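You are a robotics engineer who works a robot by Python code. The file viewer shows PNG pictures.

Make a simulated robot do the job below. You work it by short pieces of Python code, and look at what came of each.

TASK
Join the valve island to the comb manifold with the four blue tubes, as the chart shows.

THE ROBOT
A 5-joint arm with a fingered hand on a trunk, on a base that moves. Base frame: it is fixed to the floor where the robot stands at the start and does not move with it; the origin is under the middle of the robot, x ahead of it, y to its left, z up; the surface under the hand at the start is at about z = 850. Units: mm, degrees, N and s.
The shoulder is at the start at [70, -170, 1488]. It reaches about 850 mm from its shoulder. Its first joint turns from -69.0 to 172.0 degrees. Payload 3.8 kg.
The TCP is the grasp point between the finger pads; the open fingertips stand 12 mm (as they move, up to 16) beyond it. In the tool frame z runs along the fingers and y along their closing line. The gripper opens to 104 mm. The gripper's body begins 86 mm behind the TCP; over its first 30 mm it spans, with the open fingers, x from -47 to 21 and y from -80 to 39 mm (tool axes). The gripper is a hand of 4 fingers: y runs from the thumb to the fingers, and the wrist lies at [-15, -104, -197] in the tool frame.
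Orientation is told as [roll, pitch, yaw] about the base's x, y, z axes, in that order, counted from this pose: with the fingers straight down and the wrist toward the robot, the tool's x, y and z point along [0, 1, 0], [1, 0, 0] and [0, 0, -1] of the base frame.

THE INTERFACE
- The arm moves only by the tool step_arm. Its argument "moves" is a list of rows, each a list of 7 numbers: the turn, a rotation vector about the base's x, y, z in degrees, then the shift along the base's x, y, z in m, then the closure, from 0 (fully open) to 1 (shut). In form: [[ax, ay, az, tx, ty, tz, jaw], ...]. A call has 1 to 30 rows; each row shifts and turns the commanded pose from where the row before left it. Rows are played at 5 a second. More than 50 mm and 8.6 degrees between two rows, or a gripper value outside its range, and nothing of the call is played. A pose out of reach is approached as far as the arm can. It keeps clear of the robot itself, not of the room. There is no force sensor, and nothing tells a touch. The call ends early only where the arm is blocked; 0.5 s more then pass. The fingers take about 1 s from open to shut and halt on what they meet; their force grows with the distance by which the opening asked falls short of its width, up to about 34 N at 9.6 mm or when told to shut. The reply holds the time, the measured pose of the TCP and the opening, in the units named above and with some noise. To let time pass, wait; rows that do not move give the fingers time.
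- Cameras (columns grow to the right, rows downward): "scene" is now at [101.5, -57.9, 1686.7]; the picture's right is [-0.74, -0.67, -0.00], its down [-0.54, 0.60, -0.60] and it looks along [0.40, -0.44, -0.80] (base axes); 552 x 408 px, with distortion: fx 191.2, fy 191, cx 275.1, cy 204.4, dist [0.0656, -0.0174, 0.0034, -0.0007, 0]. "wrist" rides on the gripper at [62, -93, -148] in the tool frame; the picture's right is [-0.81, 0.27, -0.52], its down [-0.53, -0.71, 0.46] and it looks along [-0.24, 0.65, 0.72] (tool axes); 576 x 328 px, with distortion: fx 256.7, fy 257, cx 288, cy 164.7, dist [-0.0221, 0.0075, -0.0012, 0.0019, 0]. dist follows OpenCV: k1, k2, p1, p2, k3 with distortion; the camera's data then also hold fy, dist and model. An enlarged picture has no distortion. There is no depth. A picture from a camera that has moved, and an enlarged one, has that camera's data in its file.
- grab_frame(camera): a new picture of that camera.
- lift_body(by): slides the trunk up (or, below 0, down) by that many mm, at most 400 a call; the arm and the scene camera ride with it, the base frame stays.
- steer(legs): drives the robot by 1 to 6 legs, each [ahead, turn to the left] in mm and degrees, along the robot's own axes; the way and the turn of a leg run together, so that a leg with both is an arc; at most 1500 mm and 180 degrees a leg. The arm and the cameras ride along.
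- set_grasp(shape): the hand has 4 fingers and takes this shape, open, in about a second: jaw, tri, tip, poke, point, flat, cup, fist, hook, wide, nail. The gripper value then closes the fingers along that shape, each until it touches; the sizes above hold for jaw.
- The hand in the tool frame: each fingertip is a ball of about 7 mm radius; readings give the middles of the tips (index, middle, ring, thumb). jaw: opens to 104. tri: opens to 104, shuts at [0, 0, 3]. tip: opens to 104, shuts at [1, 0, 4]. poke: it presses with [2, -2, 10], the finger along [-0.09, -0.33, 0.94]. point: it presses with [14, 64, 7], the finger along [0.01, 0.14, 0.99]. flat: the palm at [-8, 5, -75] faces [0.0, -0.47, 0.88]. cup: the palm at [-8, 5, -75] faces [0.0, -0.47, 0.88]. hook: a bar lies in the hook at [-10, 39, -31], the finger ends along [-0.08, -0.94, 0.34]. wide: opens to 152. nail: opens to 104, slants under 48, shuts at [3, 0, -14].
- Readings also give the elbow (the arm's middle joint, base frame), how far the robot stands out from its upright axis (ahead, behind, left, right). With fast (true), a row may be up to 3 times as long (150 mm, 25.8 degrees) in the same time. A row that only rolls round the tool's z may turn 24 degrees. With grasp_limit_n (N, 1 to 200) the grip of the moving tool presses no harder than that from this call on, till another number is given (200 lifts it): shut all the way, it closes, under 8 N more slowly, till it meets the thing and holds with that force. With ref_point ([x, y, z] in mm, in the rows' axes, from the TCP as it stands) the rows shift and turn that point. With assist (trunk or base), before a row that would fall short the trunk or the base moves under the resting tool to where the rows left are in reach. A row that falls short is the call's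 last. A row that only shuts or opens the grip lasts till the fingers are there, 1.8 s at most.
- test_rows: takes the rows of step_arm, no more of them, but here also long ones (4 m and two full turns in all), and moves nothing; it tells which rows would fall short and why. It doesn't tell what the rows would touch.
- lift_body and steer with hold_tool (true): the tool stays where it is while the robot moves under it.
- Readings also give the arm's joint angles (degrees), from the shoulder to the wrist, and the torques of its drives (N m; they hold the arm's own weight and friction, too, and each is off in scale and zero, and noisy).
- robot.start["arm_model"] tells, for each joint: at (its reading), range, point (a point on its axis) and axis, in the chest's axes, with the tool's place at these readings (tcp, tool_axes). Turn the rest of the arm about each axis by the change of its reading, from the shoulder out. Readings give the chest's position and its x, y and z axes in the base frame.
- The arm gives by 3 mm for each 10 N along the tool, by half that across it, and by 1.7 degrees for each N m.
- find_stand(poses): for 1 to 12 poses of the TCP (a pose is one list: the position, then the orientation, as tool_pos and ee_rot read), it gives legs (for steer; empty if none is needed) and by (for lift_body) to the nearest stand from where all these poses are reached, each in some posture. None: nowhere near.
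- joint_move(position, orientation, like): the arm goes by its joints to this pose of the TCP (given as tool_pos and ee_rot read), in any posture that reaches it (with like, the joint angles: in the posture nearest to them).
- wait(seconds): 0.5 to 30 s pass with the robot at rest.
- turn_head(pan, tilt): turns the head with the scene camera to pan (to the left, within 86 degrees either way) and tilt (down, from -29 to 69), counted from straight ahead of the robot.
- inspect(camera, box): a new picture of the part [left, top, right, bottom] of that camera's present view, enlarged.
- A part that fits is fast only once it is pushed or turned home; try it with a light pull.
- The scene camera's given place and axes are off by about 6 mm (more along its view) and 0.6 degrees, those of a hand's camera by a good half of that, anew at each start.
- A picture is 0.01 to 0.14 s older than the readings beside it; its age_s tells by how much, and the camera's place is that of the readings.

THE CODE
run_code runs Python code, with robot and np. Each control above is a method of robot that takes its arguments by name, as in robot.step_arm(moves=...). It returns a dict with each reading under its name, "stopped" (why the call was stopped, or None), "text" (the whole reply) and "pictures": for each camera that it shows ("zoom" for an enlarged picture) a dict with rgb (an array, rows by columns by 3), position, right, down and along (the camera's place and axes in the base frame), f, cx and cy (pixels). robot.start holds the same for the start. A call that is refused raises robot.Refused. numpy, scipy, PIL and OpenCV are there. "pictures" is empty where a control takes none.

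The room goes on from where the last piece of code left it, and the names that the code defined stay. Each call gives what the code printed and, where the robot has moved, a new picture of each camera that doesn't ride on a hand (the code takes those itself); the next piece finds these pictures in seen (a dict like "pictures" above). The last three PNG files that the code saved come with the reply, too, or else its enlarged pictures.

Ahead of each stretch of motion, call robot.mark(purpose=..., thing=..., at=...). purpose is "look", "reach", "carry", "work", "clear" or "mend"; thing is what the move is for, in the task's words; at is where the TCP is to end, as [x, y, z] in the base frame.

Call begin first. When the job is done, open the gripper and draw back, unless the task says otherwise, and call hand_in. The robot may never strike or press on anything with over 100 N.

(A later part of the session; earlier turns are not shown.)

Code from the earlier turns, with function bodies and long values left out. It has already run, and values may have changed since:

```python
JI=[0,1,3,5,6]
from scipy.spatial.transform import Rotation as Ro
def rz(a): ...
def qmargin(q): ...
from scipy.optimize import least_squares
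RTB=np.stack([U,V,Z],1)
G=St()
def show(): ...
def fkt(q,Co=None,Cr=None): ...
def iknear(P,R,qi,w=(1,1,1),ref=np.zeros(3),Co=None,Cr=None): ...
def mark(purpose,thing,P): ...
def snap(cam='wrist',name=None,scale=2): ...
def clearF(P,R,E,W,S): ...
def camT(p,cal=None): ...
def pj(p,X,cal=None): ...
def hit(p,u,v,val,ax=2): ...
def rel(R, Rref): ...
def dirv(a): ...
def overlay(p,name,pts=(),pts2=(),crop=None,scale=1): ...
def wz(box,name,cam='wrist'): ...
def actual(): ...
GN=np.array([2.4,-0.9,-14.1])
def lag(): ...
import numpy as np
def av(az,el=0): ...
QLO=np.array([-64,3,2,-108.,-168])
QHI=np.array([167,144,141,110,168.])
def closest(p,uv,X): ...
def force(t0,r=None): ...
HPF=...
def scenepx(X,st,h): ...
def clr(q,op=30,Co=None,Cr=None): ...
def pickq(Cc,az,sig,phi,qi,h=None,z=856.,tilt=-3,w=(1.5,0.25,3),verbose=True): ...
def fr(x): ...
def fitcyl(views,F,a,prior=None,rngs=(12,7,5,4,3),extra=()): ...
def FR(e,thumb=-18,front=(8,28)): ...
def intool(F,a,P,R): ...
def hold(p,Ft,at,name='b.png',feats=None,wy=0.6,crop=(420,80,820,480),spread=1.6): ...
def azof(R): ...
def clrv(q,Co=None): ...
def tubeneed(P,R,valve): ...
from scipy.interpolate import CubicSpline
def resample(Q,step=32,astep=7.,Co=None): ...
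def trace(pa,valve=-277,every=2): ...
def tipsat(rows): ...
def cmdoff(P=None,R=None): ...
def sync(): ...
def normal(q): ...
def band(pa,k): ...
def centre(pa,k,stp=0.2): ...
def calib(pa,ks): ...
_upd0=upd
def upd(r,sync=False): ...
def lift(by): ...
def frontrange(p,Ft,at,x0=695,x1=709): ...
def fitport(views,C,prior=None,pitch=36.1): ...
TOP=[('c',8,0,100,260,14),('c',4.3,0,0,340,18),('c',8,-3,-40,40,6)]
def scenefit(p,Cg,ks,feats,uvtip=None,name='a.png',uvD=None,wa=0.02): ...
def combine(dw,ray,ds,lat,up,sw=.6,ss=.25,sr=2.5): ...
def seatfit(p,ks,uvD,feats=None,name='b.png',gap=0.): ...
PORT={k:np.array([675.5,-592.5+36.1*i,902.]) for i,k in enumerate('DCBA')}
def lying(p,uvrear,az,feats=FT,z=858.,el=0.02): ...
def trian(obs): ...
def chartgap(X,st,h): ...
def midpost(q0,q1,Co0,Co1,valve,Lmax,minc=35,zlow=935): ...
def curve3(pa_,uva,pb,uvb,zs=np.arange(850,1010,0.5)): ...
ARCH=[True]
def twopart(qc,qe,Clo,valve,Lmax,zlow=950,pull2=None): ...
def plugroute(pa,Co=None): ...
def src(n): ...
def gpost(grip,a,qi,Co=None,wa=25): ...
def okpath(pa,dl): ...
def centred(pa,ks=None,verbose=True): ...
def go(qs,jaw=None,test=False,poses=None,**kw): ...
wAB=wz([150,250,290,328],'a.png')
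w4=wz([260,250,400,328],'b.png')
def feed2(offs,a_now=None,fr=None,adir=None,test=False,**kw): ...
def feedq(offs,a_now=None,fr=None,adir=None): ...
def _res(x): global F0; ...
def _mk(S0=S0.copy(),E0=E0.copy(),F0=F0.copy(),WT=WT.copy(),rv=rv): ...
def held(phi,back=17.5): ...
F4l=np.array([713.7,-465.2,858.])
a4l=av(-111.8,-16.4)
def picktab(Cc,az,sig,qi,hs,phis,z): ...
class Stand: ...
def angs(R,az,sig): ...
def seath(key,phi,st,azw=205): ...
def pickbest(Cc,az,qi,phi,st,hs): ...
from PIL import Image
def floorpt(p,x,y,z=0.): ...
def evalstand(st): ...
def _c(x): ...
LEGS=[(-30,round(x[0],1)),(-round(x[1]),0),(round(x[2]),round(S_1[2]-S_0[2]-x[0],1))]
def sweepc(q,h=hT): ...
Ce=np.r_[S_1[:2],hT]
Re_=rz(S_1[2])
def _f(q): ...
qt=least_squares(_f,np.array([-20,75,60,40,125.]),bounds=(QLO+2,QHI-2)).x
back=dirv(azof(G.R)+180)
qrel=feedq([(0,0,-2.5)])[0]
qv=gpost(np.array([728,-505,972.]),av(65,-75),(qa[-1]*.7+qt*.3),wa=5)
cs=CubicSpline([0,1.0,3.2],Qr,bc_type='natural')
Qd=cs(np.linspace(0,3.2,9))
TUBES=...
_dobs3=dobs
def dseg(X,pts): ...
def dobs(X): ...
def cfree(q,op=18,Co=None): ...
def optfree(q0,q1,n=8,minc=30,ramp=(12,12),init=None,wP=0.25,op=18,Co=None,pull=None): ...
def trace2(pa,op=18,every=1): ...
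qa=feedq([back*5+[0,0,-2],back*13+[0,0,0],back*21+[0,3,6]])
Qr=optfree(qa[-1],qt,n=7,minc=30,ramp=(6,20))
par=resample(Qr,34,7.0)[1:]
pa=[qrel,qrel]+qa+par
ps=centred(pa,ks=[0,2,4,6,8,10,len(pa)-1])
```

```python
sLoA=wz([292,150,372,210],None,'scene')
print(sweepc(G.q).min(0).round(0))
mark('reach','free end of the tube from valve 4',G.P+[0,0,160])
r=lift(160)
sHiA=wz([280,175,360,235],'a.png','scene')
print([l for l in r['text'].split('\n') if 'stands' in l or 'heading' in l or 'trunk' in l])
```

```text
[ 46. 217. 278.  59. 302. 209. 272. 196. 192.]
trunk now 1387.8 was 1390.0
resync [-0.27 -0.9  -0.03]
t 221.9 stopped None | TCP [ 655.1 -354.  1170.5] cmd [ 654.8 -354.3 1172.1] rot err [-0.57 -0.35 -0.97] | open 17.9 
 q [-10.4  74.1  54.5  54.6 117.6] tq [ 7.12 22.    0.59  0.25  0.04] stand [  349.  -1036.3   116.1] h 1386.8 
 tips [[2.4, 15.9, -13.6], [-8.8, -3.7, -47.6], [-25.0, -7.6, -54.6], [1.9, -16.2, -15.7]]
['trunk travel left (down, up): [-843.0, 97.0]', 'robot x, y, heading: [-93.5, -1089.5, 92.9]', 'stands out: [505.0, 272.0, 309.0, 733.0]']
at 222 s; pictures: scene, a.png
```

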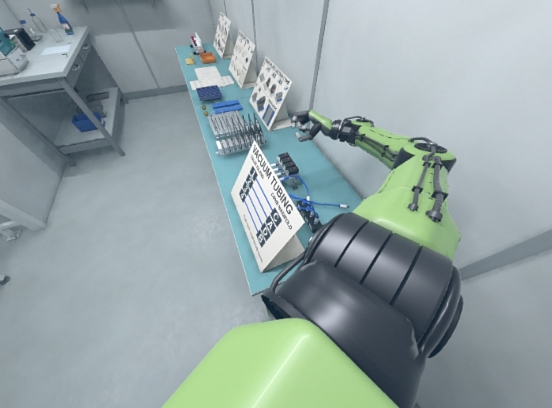

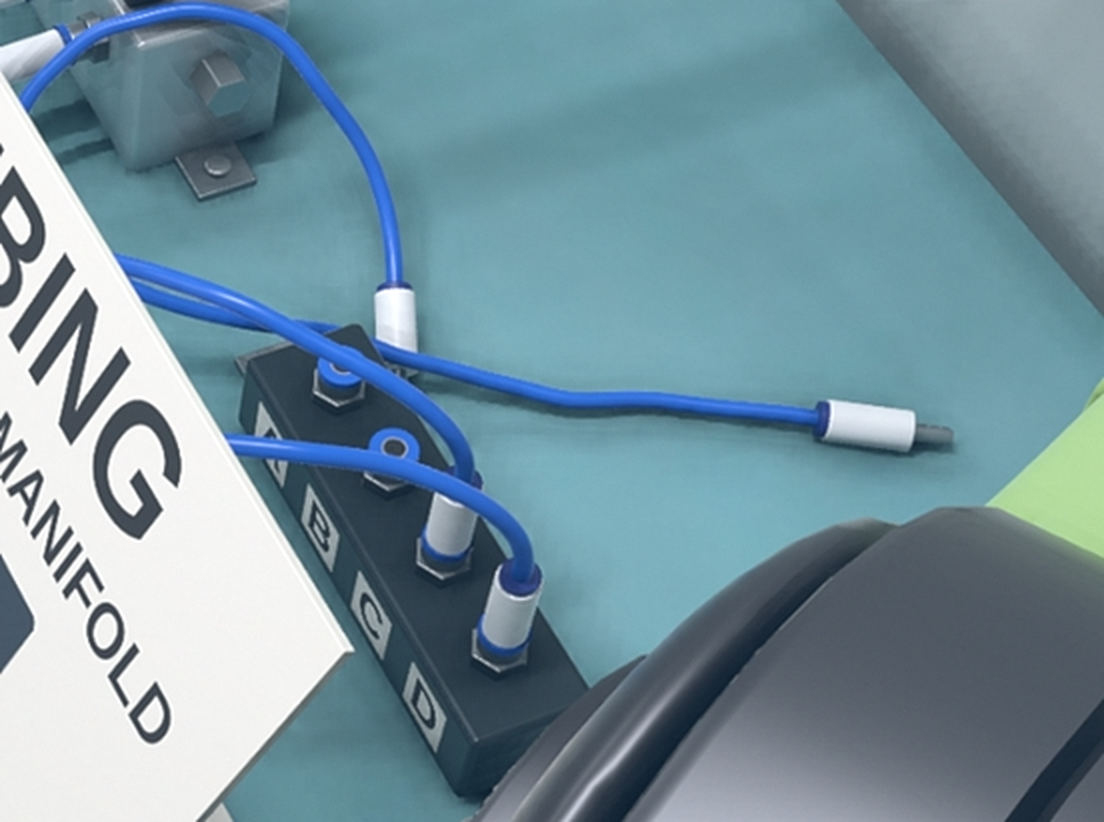

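```python
def upd(r,sync=False):
    _upd0(r,sync); G.hread=G.Co[2]
    tl=r.get('trunk travel left (down, up)')
    if tl is not None: G.hfix=1487.-tl[1]
    if G.fix is not None: G.Co=np.r_[G.fix[0],G.hfix]; G.Cr=G.fix[1]
upd(r); print(G.Co)
FIXOLD=(G.fix[0].copy(),G.fix[1].copy()); ODO_OLD=np.array(r['robot x, y, heading'])
relP=G.Cr.T@(G.P-G.Co); relR=G.Cr.T@G.R
mark('reach','free end of the tube from valve 4',fkt(G.q,Ce,Re_)[0])
r=robot.steer(legs=[[float(a),float(b)] for a,b in LEGS])
G.fix=None; upd(r,True); show(); print(r['text'][:900])
```

```text
[  352.47 -1035.45  1390.  ]
t 227.9 stopped None | TCP [ 655.3 -322.4 1171.4] cmd [ 655.3 -322.4 1171.4] rot err [0. 0. 0.] | open 17.9 
 q [-10.3  74.   54.5  54.7 117.5] tq [ 5.77 20.79  0.92  0.18 -0.03] stand [  457.1 -1043.9   124.7] h 1389.6 
 tips [[2.4, 15.9, -13.6], [-8.8, -3.7, -47.6], [-25.0, -7.6, -54.6], [1.9, -16.2, -15.7]]
time: 227.9
tool_pos: [472.4, -557.0, 1171.4]
ee_rot: [56.1, -30.3, 78.0]
opening: 17.9
shape: nail
fingertips: [[2.4, 15.9, -13.6], [-8.8, -3.7, -47.6], [-25.0, -7.6, -54.6], [1.9, -16.2, -15.7]]
joint angles: [-10.3, 74.0, 0.0, 54.5, 0.0, 54.7, 117.5]
joint torques: [5.77, 20.79, 0.34, 0.92, -0.04, 0.18, -0.03]
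elbow: [471.8, -960.2, 1288.9]
trunk travel left (down, up): [-841.0, 99.0]
robot x, y, heading: [1.2, -1139.5, 101.1]
stands out: [506.0, 272.0, 309.0, 732.0]
chest position: [2.9, -1139.6, 1389.6]
chest axes: [[-0.1948, 0.9808, 0.0], [-0.9808, -0.1948, 0.0002], [0.0002, 0.0, 1.0]]
head pan, tilt: [-48.1, 53.4]
at 228 s; pictures: scene
```

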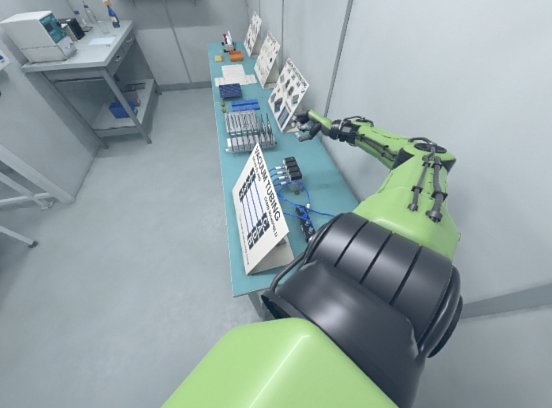

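```python
th=np.degrees(np.arctan2(RTB.T[1,0],RTB.T[0,0])); print(th)
def odoT(x): return (RTB.T@np.array([x[0],x[1],0]))[:2],x[2]+th
xy0,p0_=odoT(ODO_OLD); offxy=rz(p0_)[:2,:2].T@(FIXOLD[0]-xy0); offh=np.degrees(np.arctan2(FIXOLD[1][1,0],FIXOLD[1][0,0]))-p0_; print(xy0,p0_,offxy,offh)
xy1,p1_=odoT(r['robot x, y, heading']); G.fix=(xy1+rz(p1_)[:2,:2]@offxy,rz(p1_+offh)); upd(r); print(G.Co,p1_+offh)
G.P=G.Co+G.Cr@relP; G.R=G.Cr@relR; print(G.P,fkt(G.q)[0],G.Pm,rel(G.R,fkt(G.q)[1]),rel(G.R,G.Rm)); print(sync(),G.P)
c=scenepx(PORT['B'],G.st,G.hfix); print(c)
sHiB=wz([int(c[0])-30,int(c[1])-35,int(c[0])+50,int(c[1])+25],'a.png','scene')
sV=wz([255,150,335,210],'b.png','scene')
```

```text
23.5
[  348.69 -1036.42] 116.4 [-0.81 -3.81] -0.22156453617017746
[  459.07 -1043.01  1388.  ] 124.37843546382982
[ 661.25 -325.66 1170.39] [ 662.17 -323.46 1169.96] [ 655.32 -322.43 1171.4 ] [ 0.27  0.5  -0.58] [-0.14  0.34 -0.51]
[-6.06  2.82  1.6 ] [ 655.19 -322.84 1171.98]
[306. 215.]
at 228 s; pictures: scene, a.png, b.png
```

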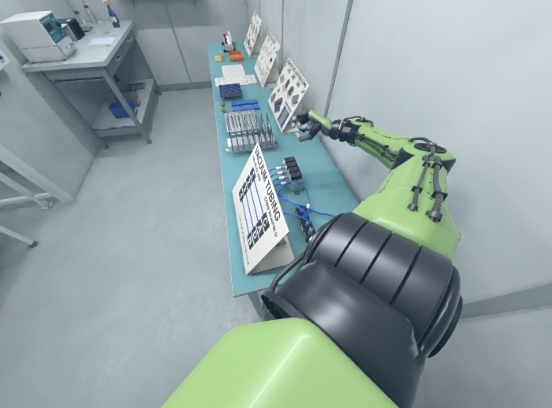

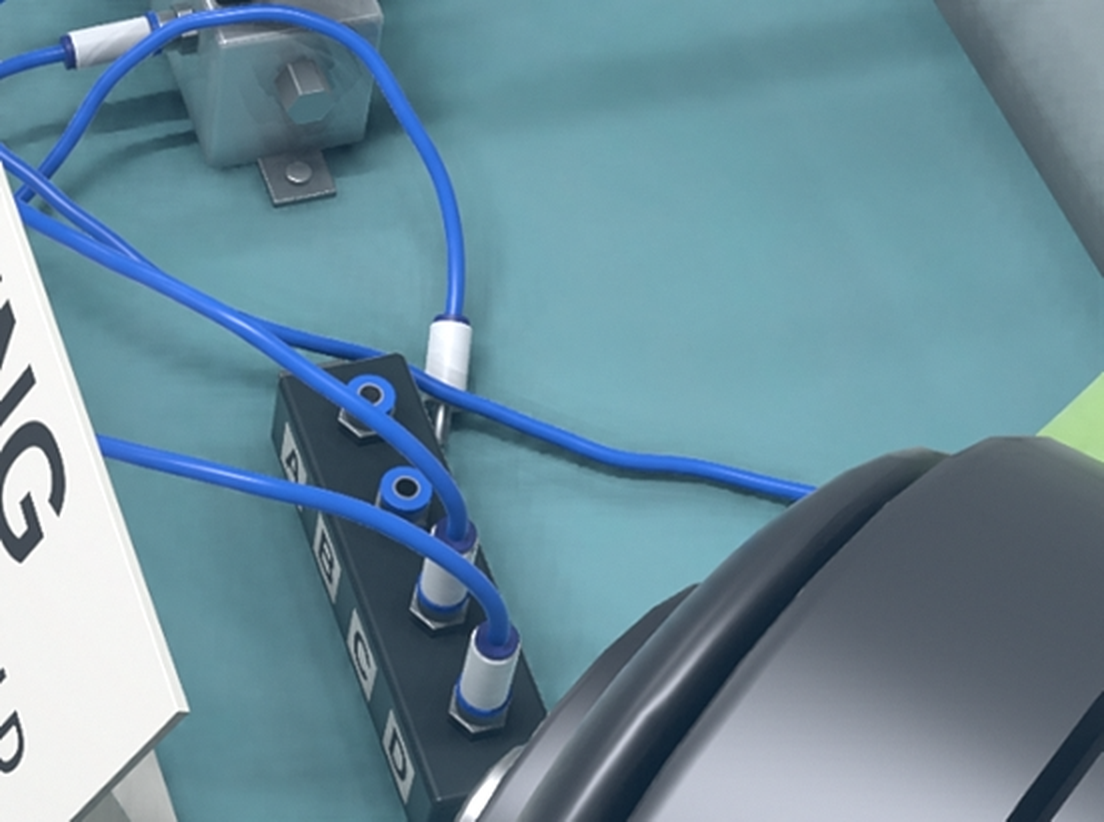

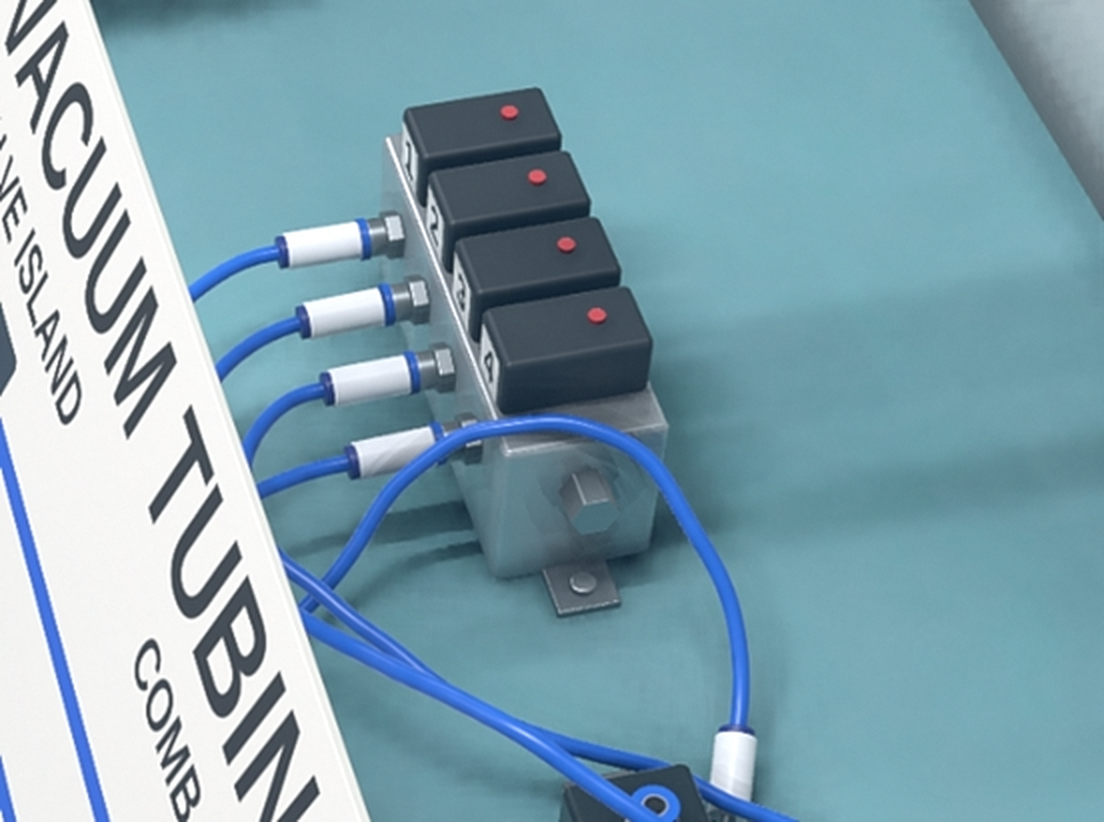

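```python
old=[l for l in G.log if 166<l['time']<223]
ch=np.mean([RTB.T@np.array(l['chest position']) for l in old],0); hd=np.mean([np.degrees(np.arctan2(*(RTB.T@np.array(l['chest axes'][0]))[[1,0]])) for l in old]); print(ch,hd)
# model minus reading at the old stand
dd=[]
for l in old[-25:]:
    q=np.array(l['joint angles'])[JI]; h=1487-l['trunk travel left (down, up)'][1]; dd.append(fkt(q,np.r_[FIXOLD[0],h],FIXOLD[1])[0]-RTB.T@np.array(l['tool_pos']))
print(np.mean(dd,0),np.std(dd,0),dd[-2:])
offh=np.degrees(np.arctan2(FIXOLD[1][1,0],FIXOLD[1][0,0]))-hd; offxy=rz(hd)[:2,:2].T@(FIXOLD[0]-ch[:2]); p1_=G.st[2]
G.fix=(np.array(G.st[:2])+rz(p1_)[:2,:2]@offxy,rz(p1_+offh)); upd(r); print(G.Co,p1_+offh,fkt(G.q)[0],G.Pm,G.P)
G.R=G.Cr@relR; print(rel(G.R,fkt(G.q)[1]),rel(G.R,G.Rm),sync())
for nm,p_,uv in (('old',sHiA,(394,447)),('new',sHiB,(407,487))):
    p_['rs']=0.6
    Cs,ov,md=fitport([(p_,0,[('c',8,0,100,260,10),('c',4.3,0,0,330,12)])],hit(p_,*uv,904),prior=lambda x:[(x[2]-904)/.05]); print(nm,Cs,md,camT(p_)[0])
```

```text
[  349.35 -1036.85  1354.34] 116.06521966771876
[ 1.73  1.67 -0.39] [0.86 0.83 1.15] [array([1.48, 1.92, 1.15]), array([1.48, 1.92, 1.15])]
[  459.94 -1042.06  1388.  ] 124.84673596337288 [ 657.15 -320.88 1169.96] [ 655.32 -322.43 1171.4 ] [ 655.19 -322.84 1171.98]
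[ 0.27  0.5  -0.58] [ 0.19  0.58 -0.73] [-0.02 -0.27 -0.  ]
old [ 672.1  -520.19  904.  ] 0.11073130402866521 [ 362.18 -917.22 1584.09]
new [ 671.38 -520.52  904.  ] 0.11581570044694003 [ 450.65 -923.97 1584.19]
at 228 s; pictures: scene
```

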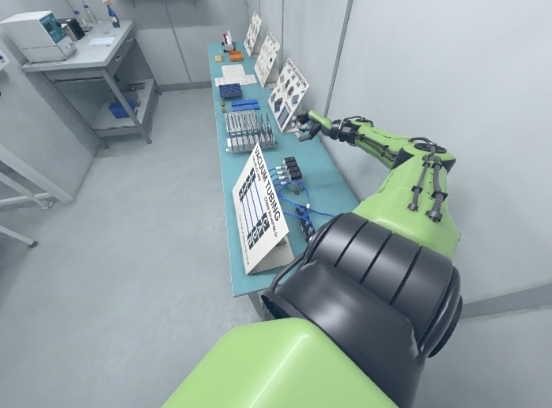

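```python
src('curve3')
sN=wz([288,188,328,218],'a.png','scene')
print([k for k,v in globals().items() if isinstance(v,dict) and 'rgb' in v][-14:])
Image.fromarray(wAB['rgb']).save('b.png'); Image.fromarray(w4['rgb']).save('c.png')
```

```text
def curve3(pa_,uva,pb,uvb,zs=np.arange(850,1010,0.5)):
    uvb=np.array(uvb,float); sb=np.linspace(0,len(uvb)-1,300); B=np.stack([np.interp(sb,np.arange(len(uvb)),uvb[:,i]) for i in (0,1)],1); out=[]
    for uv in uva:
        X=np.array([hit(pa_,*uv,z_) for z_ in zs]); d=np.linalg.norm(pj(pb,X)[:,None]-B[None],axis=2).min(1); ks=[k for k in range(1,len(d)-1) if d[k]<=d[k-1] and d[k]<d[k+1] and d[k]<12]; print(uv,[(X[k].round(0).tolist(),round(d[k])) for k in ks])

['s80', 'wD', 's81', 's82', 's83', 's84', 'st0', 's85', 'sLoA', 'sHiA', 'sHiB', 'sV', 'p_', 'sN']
at 228 s; pictures: a.png, b.png, c.png
```

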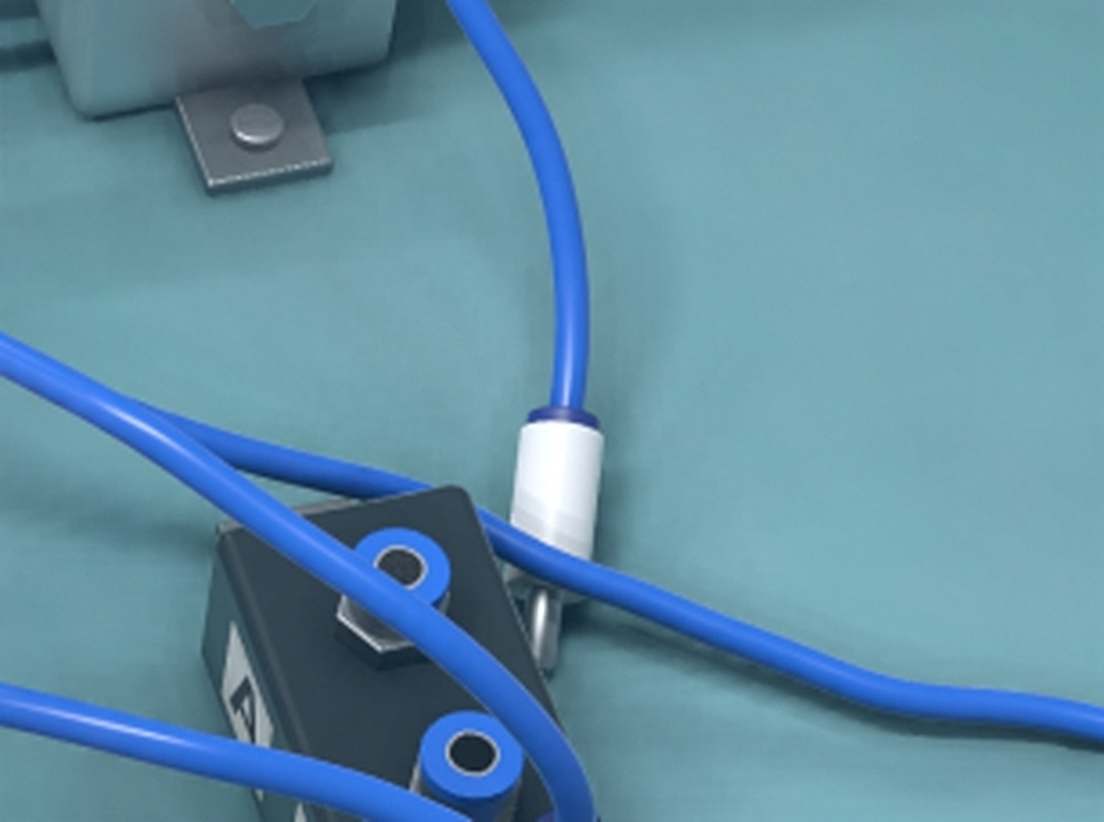

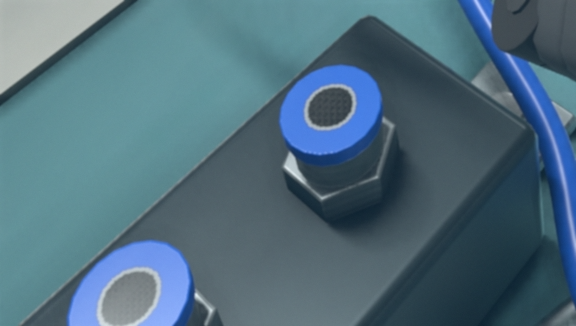

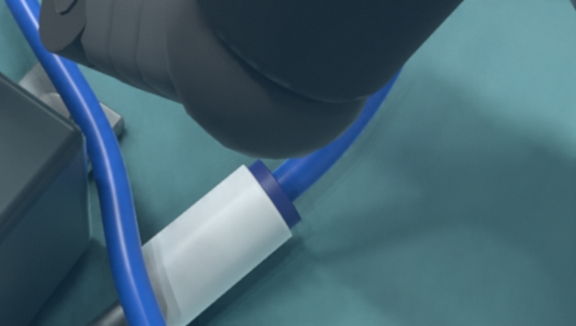

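```python
wAB['rs']=1.5; sN['rs']=0.7
Aw,_,md=fitport([(wAB,0,TOP),(wAB,-1,[('c',8,0,110,250,10),('c',4.3,0,100,260,8)])],closest(wAB,(661,214),PORT['A']),prior=lambda x:[(x[2]-902)/1.]); print('A by wrist',Aw,md)
As,_,md=fitport([(sN,0,[('c',8,0,130,260,10),('c',4.3,0,90,330,12)]),(sN,-1,[('c',8,0,100,260,10),('c',4.3,0,0,330,12)])],hit(sN,400,567,904),prior=lambda x:[(x[2]-904)/.05]); print('A by scene',As,md)
OFS=As-Aw; print(OFS)
def curve4(pa_,uva,pb,uvb,zs=np.arange(850,1010,0.25),ofs=None):
    uvb=np.array(uvb,float); sb=np.linspace(0,len(uvb)-1,900); Bc=np.stack([np.interp(sb,np.arange(len(uvb)),uvb[:,i]) for i in (0,1)],1); out=[]
    for uv in uva:
        X=np.array([hit(pa_,*uv,z_) for z_ in zs]); d=np.linalg.norm(pj(pb,X+ofs)[:,None]-Bc[None],axis=2).min(1); ks=[k for k in range(1,len(d)-1) if d[k]<=d[k-1] and d[k]<d[k+1] and d[k]<6]; print(uv,[X[k].round(1).tolist() for k in ks]); out+= [X[k] for k in ks[:1]]
    return np.array(out)
t2c=curve4(w4,[(45,0),(125,130),(185,230),(215,320),(235,430),(262,550),(298,650)],sN,[(130,410),(200,445),(300,470),(400,488),(490,528),(540,560),(600,585),(700,630),(800,670),(900,700),(1000,705),(1104,722)],zs=np.arange(850,910,.25),ofs=OFS)
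print('corner',hit(wAB,1060,255,886),hit(wAB,740,35,886),hit(sN,463,487,888)-OFS, 'foot',hit(w4,243,235,853),hit(wAB,985,125,853))
print('t4 rear by scene',pj(sN,F4l-a4l*28+OFS),pj(sN,F4l+a4l*13.5+OFS))
t4c=curve4(w4,[(600,350),(680,290),(740,220),(795,140)],sN,[(568,408),(572,330),(566,230),(548,140),(510,65),(465,0)],zs=np.arange(850,930,.25),ofs=OFS)
```

```text
A by wrist [ 676.29 -484.09  902.26] 0.4578345771037041
A by scene [ 671.75 -484.54  904.  ] 0.1662094874483585
[-4.54 -0.44  1.74]
(45, 0) [[665.2, -440.0, 877.5]]
(125, 130) [[679.9, -445.0, 874.0]]
(185, 230) [[690.9, -449.3, 872.8]]
(215, 320) [[697.8, -453.7, 870.5]]
(235, 430) [[705.3, -460.5, 870.0]]
(262, 550) [[712.3, -466.0, 867.0]]
(298, 650) [[718.9, -469.8, 865.0]]
corner [ 696.59 -459.7   886.  ] [ 656.91 -460.23  886.  ] [ 696.55 -460.5   886.26] foot [ 687.01 -436.09  853.  ] [ 664.65 -436.36  853.  ]
t4 rear by scene [563.21 434.69] [540.78 664.72]
(600, 350) [[726.6, -433.6, 867.8]]
(680, 290) [[730.0, -424.7, 869.0]]
(740, 220) [[731.9, -417.1, 872.2]]
(795, 140) [[733.3, -409.3, 876.8]]
at 228 s; pictures: none, as the robot has not moved
```

```python
ARCH[0]=False
T2C=np.vstack([[640,-425,885],t2c,[[745,-487,857],[775,-510,854]]])
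Cc4=F4l-a4l*20.; print(Cc4)
THB=np.array([[2,-18.5,-15.7],[2,-30,-19],[2,-42,-23],[1,-46,-40]]); IDX=np.array([[2.4,18.5,-13.6],[3,27,-18],[3,36,-23]])
for yaw in (-16,-8,0,8):
    print(yaw,end=' '); q=pickq(Cc4,-111.8+yaw,-1,13,np.array([31,35,28,-97,115.]),z=Cc4[2]-1.2,w=(1.5,.4,2))
    P,R,E,W,S=fkt(q); dd=clearF(P,R,E,W,S); print('   thumb-t2',(dseg(P+THB@R.T,T2C)-3-[7,8,10,9]).round(1),'thumb-manifold',(dobs(P+THB@R.T)[:,6]-[7,8,10,9]).round(1),[(i,int(dd[i].argmin()),int(dd[i].min())) for i in range(len(dd)) if dd[i].min()<30])
```

```text
[ 720.83 -447.39  863.65]
-16 q [ 42.8  35.    8.4 -89.6 127.2] miss 0.0 tilt,phi,yaw [-2.7  7.8 -0.1] clear [12.3 18.   6. ]
   thumb-t2 [10.5 11.3 12.6 18. ] thumb-manifold [17.3 20.9 26.6 31.6] [(14, 7, 24), (16, 7, 19), (17, 6, 25), (18, 6, 12), (20, 4, 7), (21, 4, 13), (22, 6, 12), (23, 5, 28), (25, 4, 28), (26, 6, 20)]
-8 q [ 38.8  34.9  15.7 -93.  119.4] miss 0.0 tilt,phi,yaw [-2.9 11.8 -0. ] clear [13.6 28.   6. ]
   thumb-t2 [ 8.4  8.   7.9 13.8] thumb-manifold [15.  17.7 22.5 28. ] [(14, 7, 26), (16, 6, 23), (17, 6, 28), (18, 6, 14), (20, 4, 7), (21, 4, 13), (22, 6, 14), (23, 5, 22), (25, 4, 28), (26, 6, 26)]
0 q [ 32.8  34.7  26.4 -96.7 113.3] miss 0.0 tilt,phi,yaw [-3.1 14.   0. ] clear [11.3 28.   6. ]
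   thumb-t2 [6.2 4.5 2.8 8.7] thumb-manifold [12.6 14.2 17.7 23.4] [(14, 7, 26), (16, 6, 25), (17, 6, 29), (18, 6, 16), (19, 6, 26), (20, 4, 7), (21, 4, 13), (22, 6, 15), (23, 5, 19), (25, 4, 28)]
8 q [ 25.7  34.7  38.7 -99.2 109.1] miss 0.0 tilt,phi,yaw [-3.2 13.8 -0. ] clear [ 9. 28.  6.]
   thumb-t2 [ 4.1  1.1 -2.4  3.1] thumb-manifold [10.2 10.4 12.2 17.4] [(12, 7, 28), (14, 7, 24), (16, 6, 26), (17, 6, 29), (18, 6, 16), (19, 6, 21), (20, 4, 7), (21, 4, 13), (22, 6, 15), (23, 5, 26), (24, 7, 28), (25, 4, 28)]
at 228 s; pictures: none, as the robot has not moved
```

```python
T4C=np.array([[724,-439,866],[730,-424,869],[733,-409,877],[730,-385,897],[715,-358,917],[690,-340,928],[655,-335,928],[620,-345,910]])
TUBES.append(T4C[2:])
qg=pickq(Cc4,-114.8,-1,13,np.array([31,35,28,-97,115.]),z=Cc4[2]-1.2,w=(1.5,.4,2))
qpre=pickq(Cc4,-114.8,-1,13,qg,z=Cc4[2]+36,w=(1.5,.4,2))
qpre2=pickq(Cc4+[3,4,0],-112,-1,16,qpre,z=Cc4[2]+62,w=(1.,.2,.5))
qc=iknear(G.P,G.R,G.q)[0]
Qr=optfree(qc,qpre2,n=8,minc=40,ramp=(15,10),op=23)
cs=np.vstack([Qr,qpre]); par=resample(cs,36,7.2); trace2(par,23)
```

```text
q [ 35.3  34.8  22.  -95.4 115.4] miss 0.0 tilt,phi,yaw [-3.  13.4  0. ] clear [12.1 28.   6. ]
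q [  38.8   36.7   21.6 -103.   109.2] miss 0.0 tilt,phi,yaw [-3.6 20.   0.1] clear [15.3 28.   6. ]
q [  39.4   38.3   24.5 -108.   103.6] miss 0.0 tilt,phi,yaw [-3.  23.8  0.7] clear [37.1 28.   6. ]
[ 669. -322. 1176.] [-10.  74.  55.  54. 117.] az 172 clear [136, 249, 307, 64, 306, 206, 281, 215, 216]
[ 677. -308. 1164.] [ -9.  72.  54.  49. 116.] az 167 clear [139, 236, 295, 66, 296, 193, 275, 205, 217]
[ 689. -291. 1147.] [ -9.  71.  54.  42. 116.] az 160 clear [147, 221, 276, 70, 282, 176, 267, 190, 221]
[ 701. -275. 1131.] [ -7.  69.  54.  34. 115.] az 154 clear [157, 207, 258, 76, 267, 161, 262, 176, 227]
[ 714. -261. 1115.] [ -6.  67.  54.  27. 114.] az 147 clear [167, 194, 244, 84, 253, 146, 258, 165, 234]
[ 726. -249. 1100.] [ -4.  65.  54.  19. 113.] az 141 clear [177, 183, 232, 93, 240, 132, 250, 157, 237]
[ 738. -238. 1086.] [ -3.  63.  55.  11. 112.] az 135 clear [187, 173, 224, 103, 228, 119, 239, 150, 228]
[ 750. -230. 1073.] [ -1.  62.  55.   3. 111.] az 129 clear [181, 164, 219, 113, 217, 108, 229, 145, 222]
[ 761. -225. 1060.] [  1.  60.  55.  -4. 110.] az 123 clear [172, 158, 219, 120, 207, 98, 221, 142, 215]
[ 771. -221. 1048.] [  4.  58.  55. -12. 109.] az 117 clear [165, 152, 222, 120, 198, 90, 216, 139, 204]
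[ 781. -221. 1037.] [  6.  57.  54. -20. 108.] az 112 clear [158, 148, 228, 114, 189, 84, 212, 137, 194]
[ 790. -222. 1028.] [  9.  55.  54. -28. 107.] az 107 clear [153, 145, 235, 110, 181, 79, 211, 135, 186]
[ 797. -226. 1019.] [ 11.  54.  53. -36. 106.] az 102 clear [150, 143, 242, 107, 173, 75, 212, 132, 179]
[ 803. -233. 1011.] [ 14.  53.  52. -43. 106.] az 98 clear [146, 141, 248, 106, 167, 72, 213, 128, 175]
[ 808. -242. 1003.] [ 17.  52.  51. -51. 105.] az 93 clear [140, 139, 254, 105, 162, 70, 211, 123, 171]
[ 811. -253.  997.] [ 20.  51.  50. -58. 104.] az 89 clear [134, 137, 262, 101, 157, 68, 209, 118, 167]
[ 813. -267.  991.] [ 23.  50.  48. -65. 104.] az 85 clear [130, 135, 266, 99, 153, 65, 208, 110, 165]
[ 812. -282.  985.] [ 25.  49.  46. -71. 103.] az 81 clear [126, 131, 259, 99, 149, 62, 203, 101, 162]
[ 810. -300.  980.] [ 28.  48.  44. -78. 103.] az 77 clear [120, 126, 253, 102, 143, 57, 189, 90, 161]
[ 805. -318.  975.] [ 30.  47.  42. -84. 102.] az 70 clear [114, 120, 249, 106, 138, 51, 174, 77, 159]
[ 799. -339.  970.] [ 33.  46.  39. -89. 102.] az 45 clear [108, 113, 246, 112, 134, 44, 157, 65, 157]
[ 789. -360.  964.] [ 35.  45.  36. -95. 102.] az 271 clear [102, 106, 243, 121, 128, 39, 136, 51, 152]
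[ 774. -384.  955.] [ 36.  44.  33. -99. 102.] az 259 clear [93, 98, 242, 136, 119, 41, 111, 37, 143]
[ 755. -409.  944.] [  38.   42.   30. -104.  102.] az 256 clear [80, 93, 243, 155, 108, 47, 81, 33, 129]
[ 733. -433.  932.] [  39.   39.   26. -107.  103.] az 254 clear [63, 96, 249, 177, 96, 63, 49, 43, 112]
[ 717. -451.  917.] [  40.   37.   23. -108.  105.] az 254 clear [48, 95, 258, 193, 81, 53, 22, 32, 93]
[ 719. -449.  903.] [  39.   37.   22. -104.  108.] az 255 clear [46, 87, 261, 192, 67, 45, 15, 33, 86]
[ 721. -447.  900.] [  39.   37.   22. -103.  109.] az 255 clear [46, 86, 261, 190, 63, 44, 15, 35, 84]
at 228 s; pictures: none, as the robot has not moved
```

```python
qpre2=pickq(Cc4+[12,14,0],-112,-1,16,qpre,z=Cc4[2]+62,w=(1.,.2,.5))
Qr=optfree(qc,qpre2,n=9,minc=40,ramp=(15,10),op=23)
par=resample(np.vstack([Qr,qpre]),38,7.4); trace2(par[-8:],23); print(len(par),min(cfree(q,23)[0].min() for q in par[:-4]),min(qmargin(q) for q in par))
ps=centred(par)
if ps is not None: go(par,poses=ps,test=True)
```

```text
q [  37.6   38.9   27.7 -106.6  105.1] miss 0.0 tilt,phi,yaw [-3.2 20.   0.1] clear [38.5 28.   7. ]
[ 807. -327.  972.] [ 30.  47.  42. -86. 105.] az 63 clear [113, 120, 251, 105, 136, 50, 167, 74, 156]
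[ 799. -348.  967.] [ 32.  46.  39. -91. 104.] az 19 clear [107, 112, 247, 112, 130, 43, 149, 60, 153]
[ 787. -371.  958.] [ 34.  45.  36. -96. 104.] az 276 clear [99, 103, 245, 124, 122, 39, 126, 44, 146]
[ 768. -395.  947.] [  36.   43.   33. -101.  104.] az 262 clear [86, 94, 244, 143, 110, 40, 96, 31, 132]
[ 746. -420.  934.] [  37.   40.   30. -105.  105.] az 258 clear [69, 92, 247, 165, 98, 52, 64, 33, 116]
[ 727. -439.  921.] [  38.   38.   26. -107.  106.] az 256 clear [54, 93, 253, 183, 84, 61, 35, 40, 99]
[ 721. -446.  906.] [  39.   37.   23. -104.  108.] az 255 clear [47, 90, 259, 190, 69, 48, 19, 36, 88]
[ 721. -447.  900.] [  39.   37.   22. -103.  109.] az 255 clear [46, 86, 261, 190, 63, 44, 15, 35, 84]
27 31.486878832867795 1.2274072434686047
band centres [-0.5  -0.15 -0.1  -0.25  0.15  0.55  0.65  0.75  0.75  0.7 ] widths [2.1 1.2 1.2 2.  2.3 1.5 1.3 1.3 1.3 1.2]
[ 7.1 36.7] every row is in reach
fingertips at the last pose, as now bent (base frame): [[493.0, -712.0, 901.0], [479.0, -695.0, 936.0], [467.0, -700.0, 948.0], [471.0, -687.0, 900.0]]
at 228 s; pictures: scene
```

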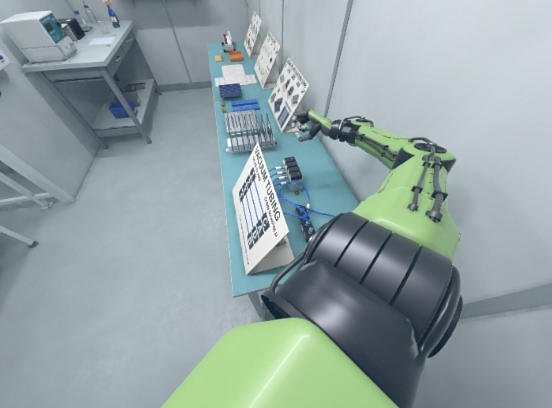

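```python
G.R=Ro.from_matrix([G.Rm,fkt(G.q)[1],actual()[1]]).mean().as_matrix(); print(sync(),G.P)
ps=centred(par)
```

```text
[ 0.06  0.37 -0.15] [ 655.24 -322.74 1171.84]
band centres [-0.7  -0.4  -0.2  -0.2   0.1   0.25  0.2   0.25  0.25  0.2 ] widths [1.7 1.1 1.3 1.9 2.5 1.6 1.4 1.4 1.3 1.2]
at 228 s; pictures: scene
```

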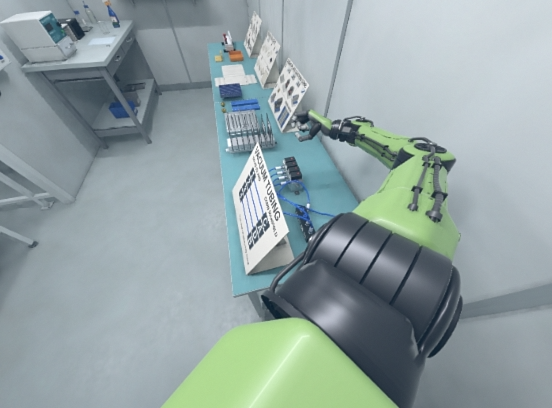

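```python
mark('reach','free end of the tube from valve 4',ps[-1][0])
r=go(par,poses=ps,jaw=0.78)
w90=wz([160,130,310,280],'a.png'); p3=snap('wrist','b.png'); s90=wz([280,170,344,218],'c.png','scene'); lag()
print(pj(w90,np.array([F4l,F4l-a4l*28])))
```

```text
t 233.8 stopped None | TCP [ 719.3 -455.   887.5] cmd [ 719.3 -455.2  887.6] rot err [-0.14  0.28  0.02] | open 21.9 
 q [  38.9   37.    21.4 -102.9  108.7] tq [15.1  12.29  4.04 -0.27 -0.05] stand [  457.1 -1042.9   124.7] h 1388.0 
 tips [[2.8, 17.8, -14.4], [-9.3, -2.6, -47.8], [-25.0, -7.6, -54.6], [2.3, -19.4, -15.3]]
actual-cmd [0.97 1.06 1.41] tip heights [902.6 901.4]
[[704.51 434.55]
 [636.25 349.51]]
at 234 s; pictures: scene, a.png, b.png, c.png
```

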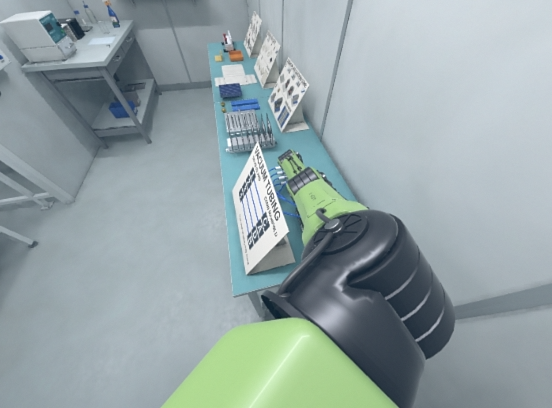

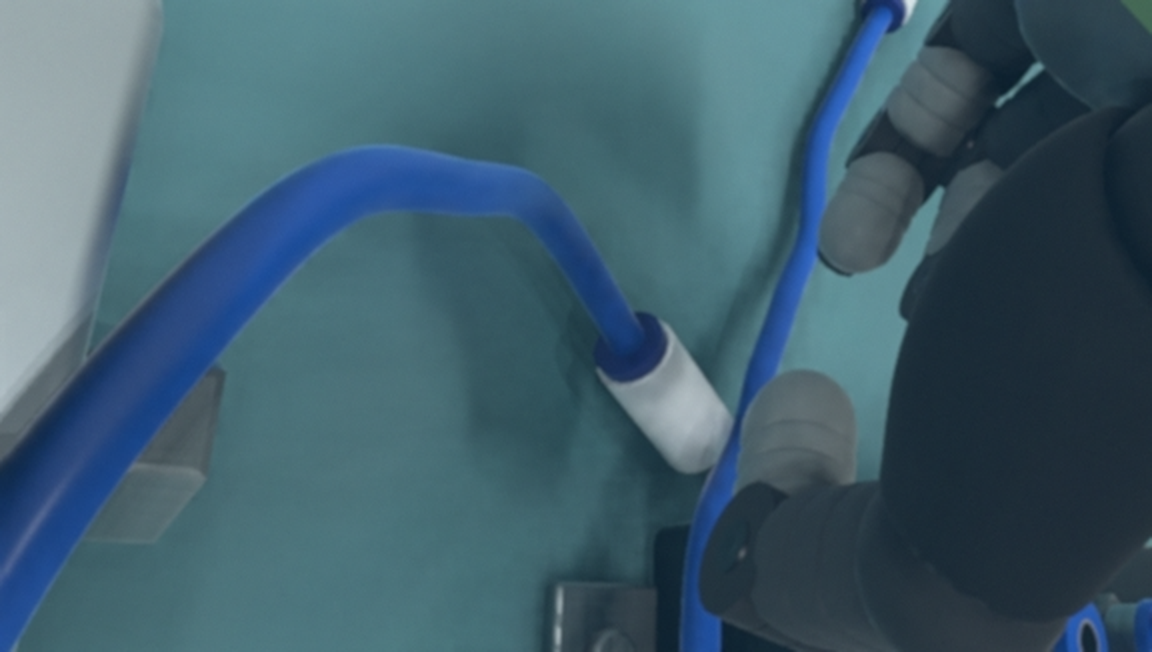

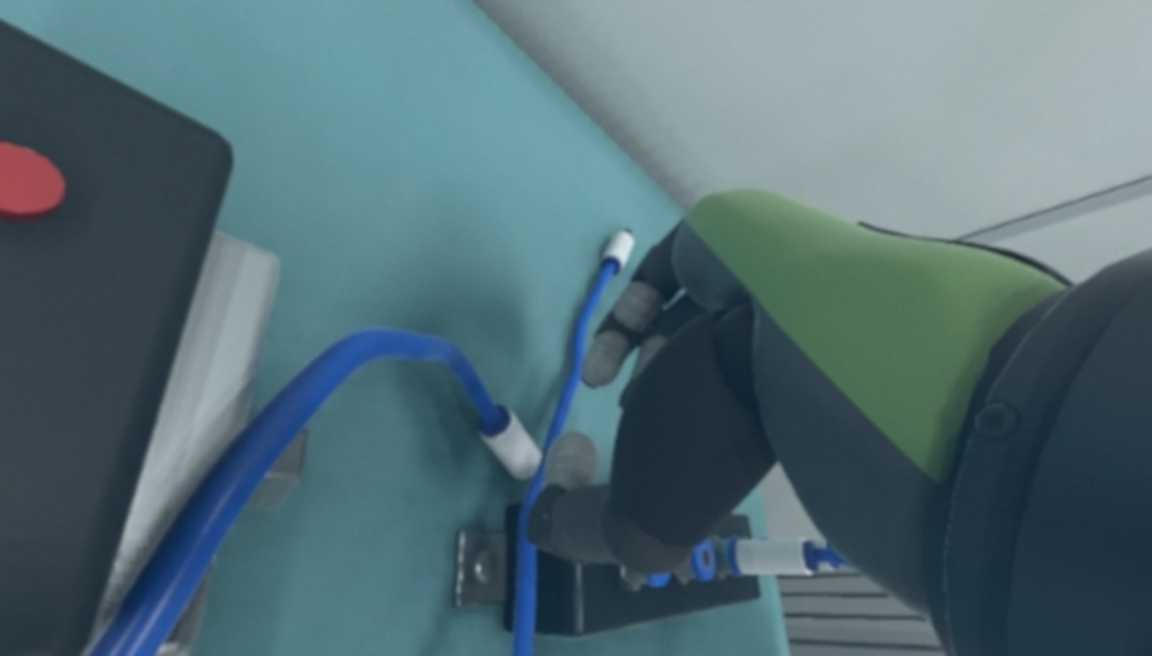

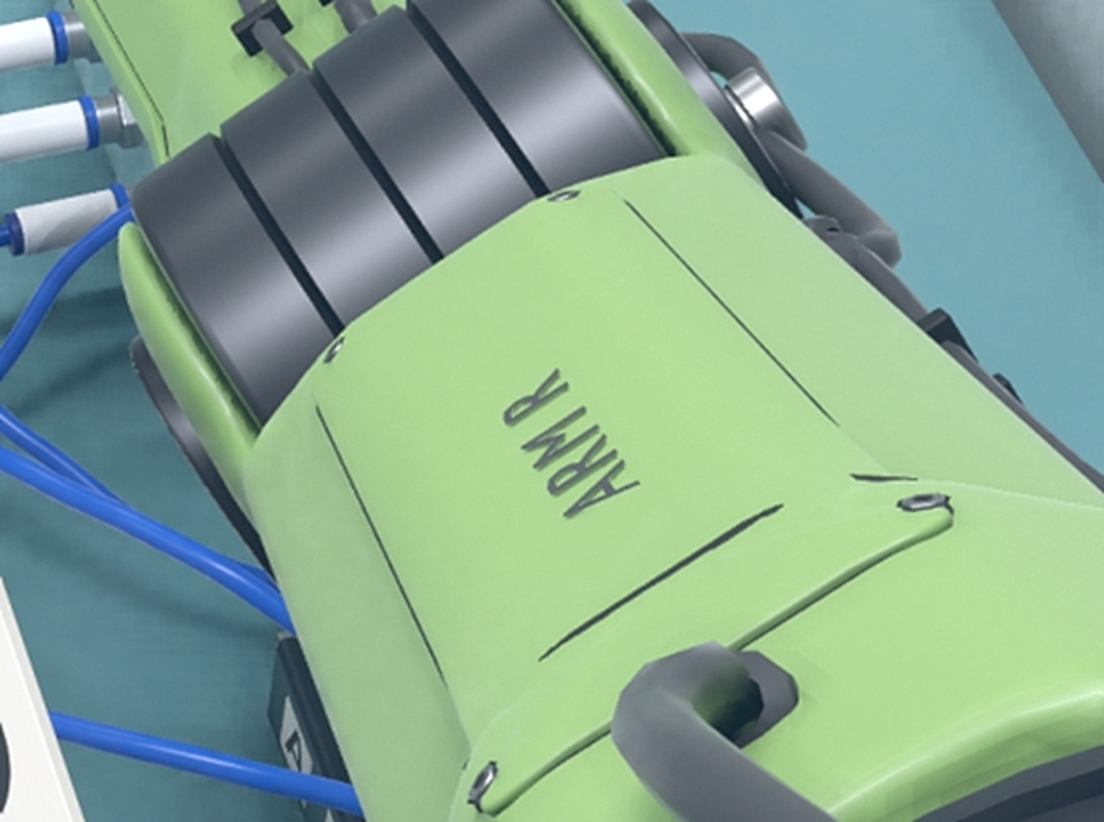

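```python
fe90=[('s',7,-26,-3,1,10),('s',7,-26,-3,-1,10),('c',6,-28,-60,60,10),('c',6,-31,100,135,4),('c',6,-31,225,260,4),('c',7,0,0,60,5)]
F,a,e,ov,md=fitcyl([(w90,fe90)],F4l,a4l,prior=lambda F,a,e:[(a[2]-a4l[2])/.03,(F[2]-858)/1.5],rngs=(8,5,4,3))
overlay(w90,'a.png',*ov[0],crop=(520,260,820,520),scale=3); print(F,np.degrees(np.arctan2(a[1],a[0])),np.degrees(np.arcsin(a[2])),md)
F4n,a4n=F,a
offs=np.mean([w90['state']['P'],G.Pm,lag()[0]],0)-G.P; print('reading minus commanded',offs)
qg=pickq(F4n-a4n*20-offs,np.degrees(np.arctan2(a[1],a[0]))-3,-1,12,qg,z=(F4n-a4n*20)[2]-1.2-offs[2],w=(1.5,.4,2))
for q in (G.q,qg):
    P,R=fkt(q)[:2]; print('camera',(P+R@np.array([62,-93,-148])).round(0),'housing',(P+R@HPF[11]).round(0))
print('valve corner seen',hit(p3,228,150,945),hit(p3,30,180,946))
```

```text
[ 713.02 -464.01  857.91] -112.26496387081434 -17.722781412458804 0.059879135544059284
actual-cmd [0.97 1.06 1.41] tip heights [902.6 901.4]
reading minus commanded [0.64 0.77 0.89]
q [ 35.2  34.6  22.2 -95.4 116.1] miss 0.0 tilt,phi,yaw [-3.1 13.   0. ] clear [11.9 28.   6. ]
camera [ 677. -313. 1000.] housing [ 671. -304. 1007.]
camera [ 668. -325.  974.] housing [ 663. -317.  981.]
valve corner seen [ 720.68 -329.33  945.  ] [ 708.26 -317.41  946.  ]
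at 234 s; pictures: a.png
```

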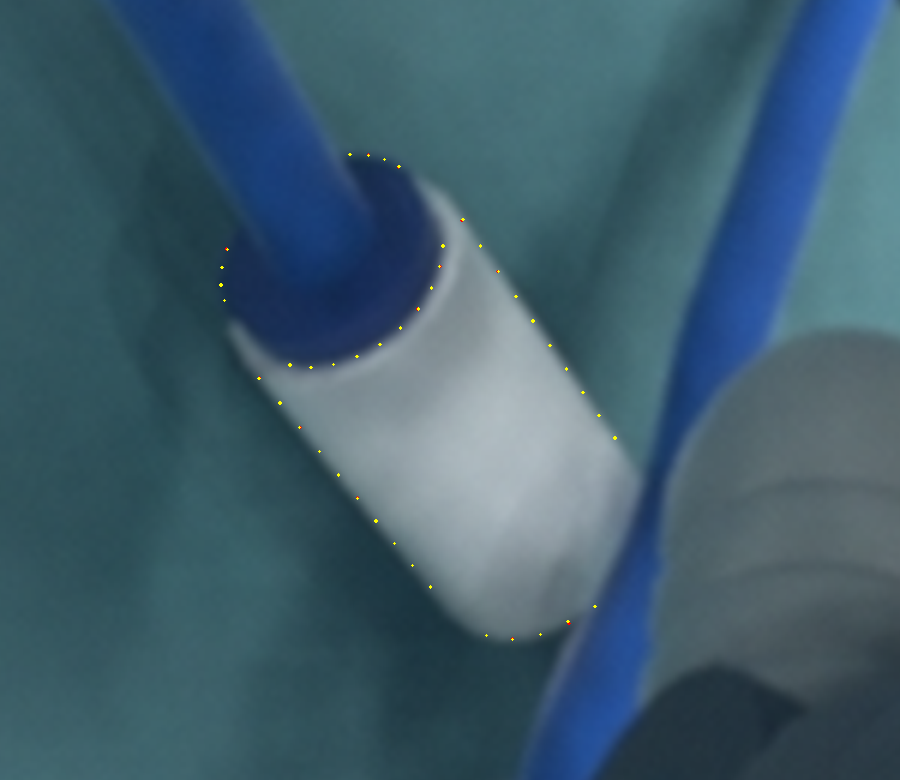

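```python
Cg=F4n-a4n*20-offs; azg=np.degrees(np.arctan2(a4n[1],a4n[0]))-3; zg=Cg[2]-1.2
qs=[]; q=G.q
z0=(G.P+G.R@GN)[2]; C0=(G.P+G.R@GN)
for t,ph in ((.15,19),(.4,17),(.68,15),(.9,13),(1,12)):
    q=pickq(C0+(Cg-C0)*min(1,t*2),azg,-1,ph,q,z=z0+(zg-z0)*t,w=(1.5,.4,2),verbose=False); qs.append(q)
ps=centred(qs,ks=[0,2,4])
mark('reach','free end of the tube from valve 4',ps[-1][0])
T0=np.array(G.r['joint torques'])[JI]
r=go(qs,poses=ps); force(T0); lag()
w91=wz([220,160,350,260],None); p3=snap('wrist','b.png')
Fi,ai=intool(F4n,a4n,w91['state']['P'],w91['state']['R'])
Ft,at=hold(w91,Fi,ai,name='a.png',feats=FR((6,3),-21,None),wy=3)
```

```text
band centres [0.4 0.5 0.3] widths [1.3 1.3 1.3]
t 235.3 stopped None | TCP [ 719.1 -453.9  849.7] cmd [ 718.7 -453.8  849.3] rot err [-0.24  0.06 -0.06] | open 21.9 
 q [ 35.3  34.8  21.8 -95.2 115.8] tq [14.9  12.25  3.91 -0.32 -0.01] stand [  457.1 -1043.2   124.7] h 1388.0 
 tips [[2.8, 17.8, -14.4], [-9.3, -2.6, -47.8], [-25.0, -7.6, -54.6], [2.3, -19.4, -15.3]]
hand pushes with [ 0.6 -0.1 -0. ] N; rest [ 0.04 -0.41 -0.   -0.03  0.03]
actual-cmd [ 0.21 -1.1   0.63] tip heights [864.2 863.3]
face [-12.3   -1.01  -5.31] axis [-0.855, 0.035, 0.517] phi 31.1 | grip 17.1 behind face; side -1.6 depth beyond usual -0.1
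fit 0.06 mid of tips -0.2 face [-14.4   -1.3   -5.59] axis [-0.856, 0.032, 0.516] phi 31.1 | grip 18.8 behind face; side -1.9 depth beyond usual -1.4
at 235 s; pictures: scene, b.png, a.png
```

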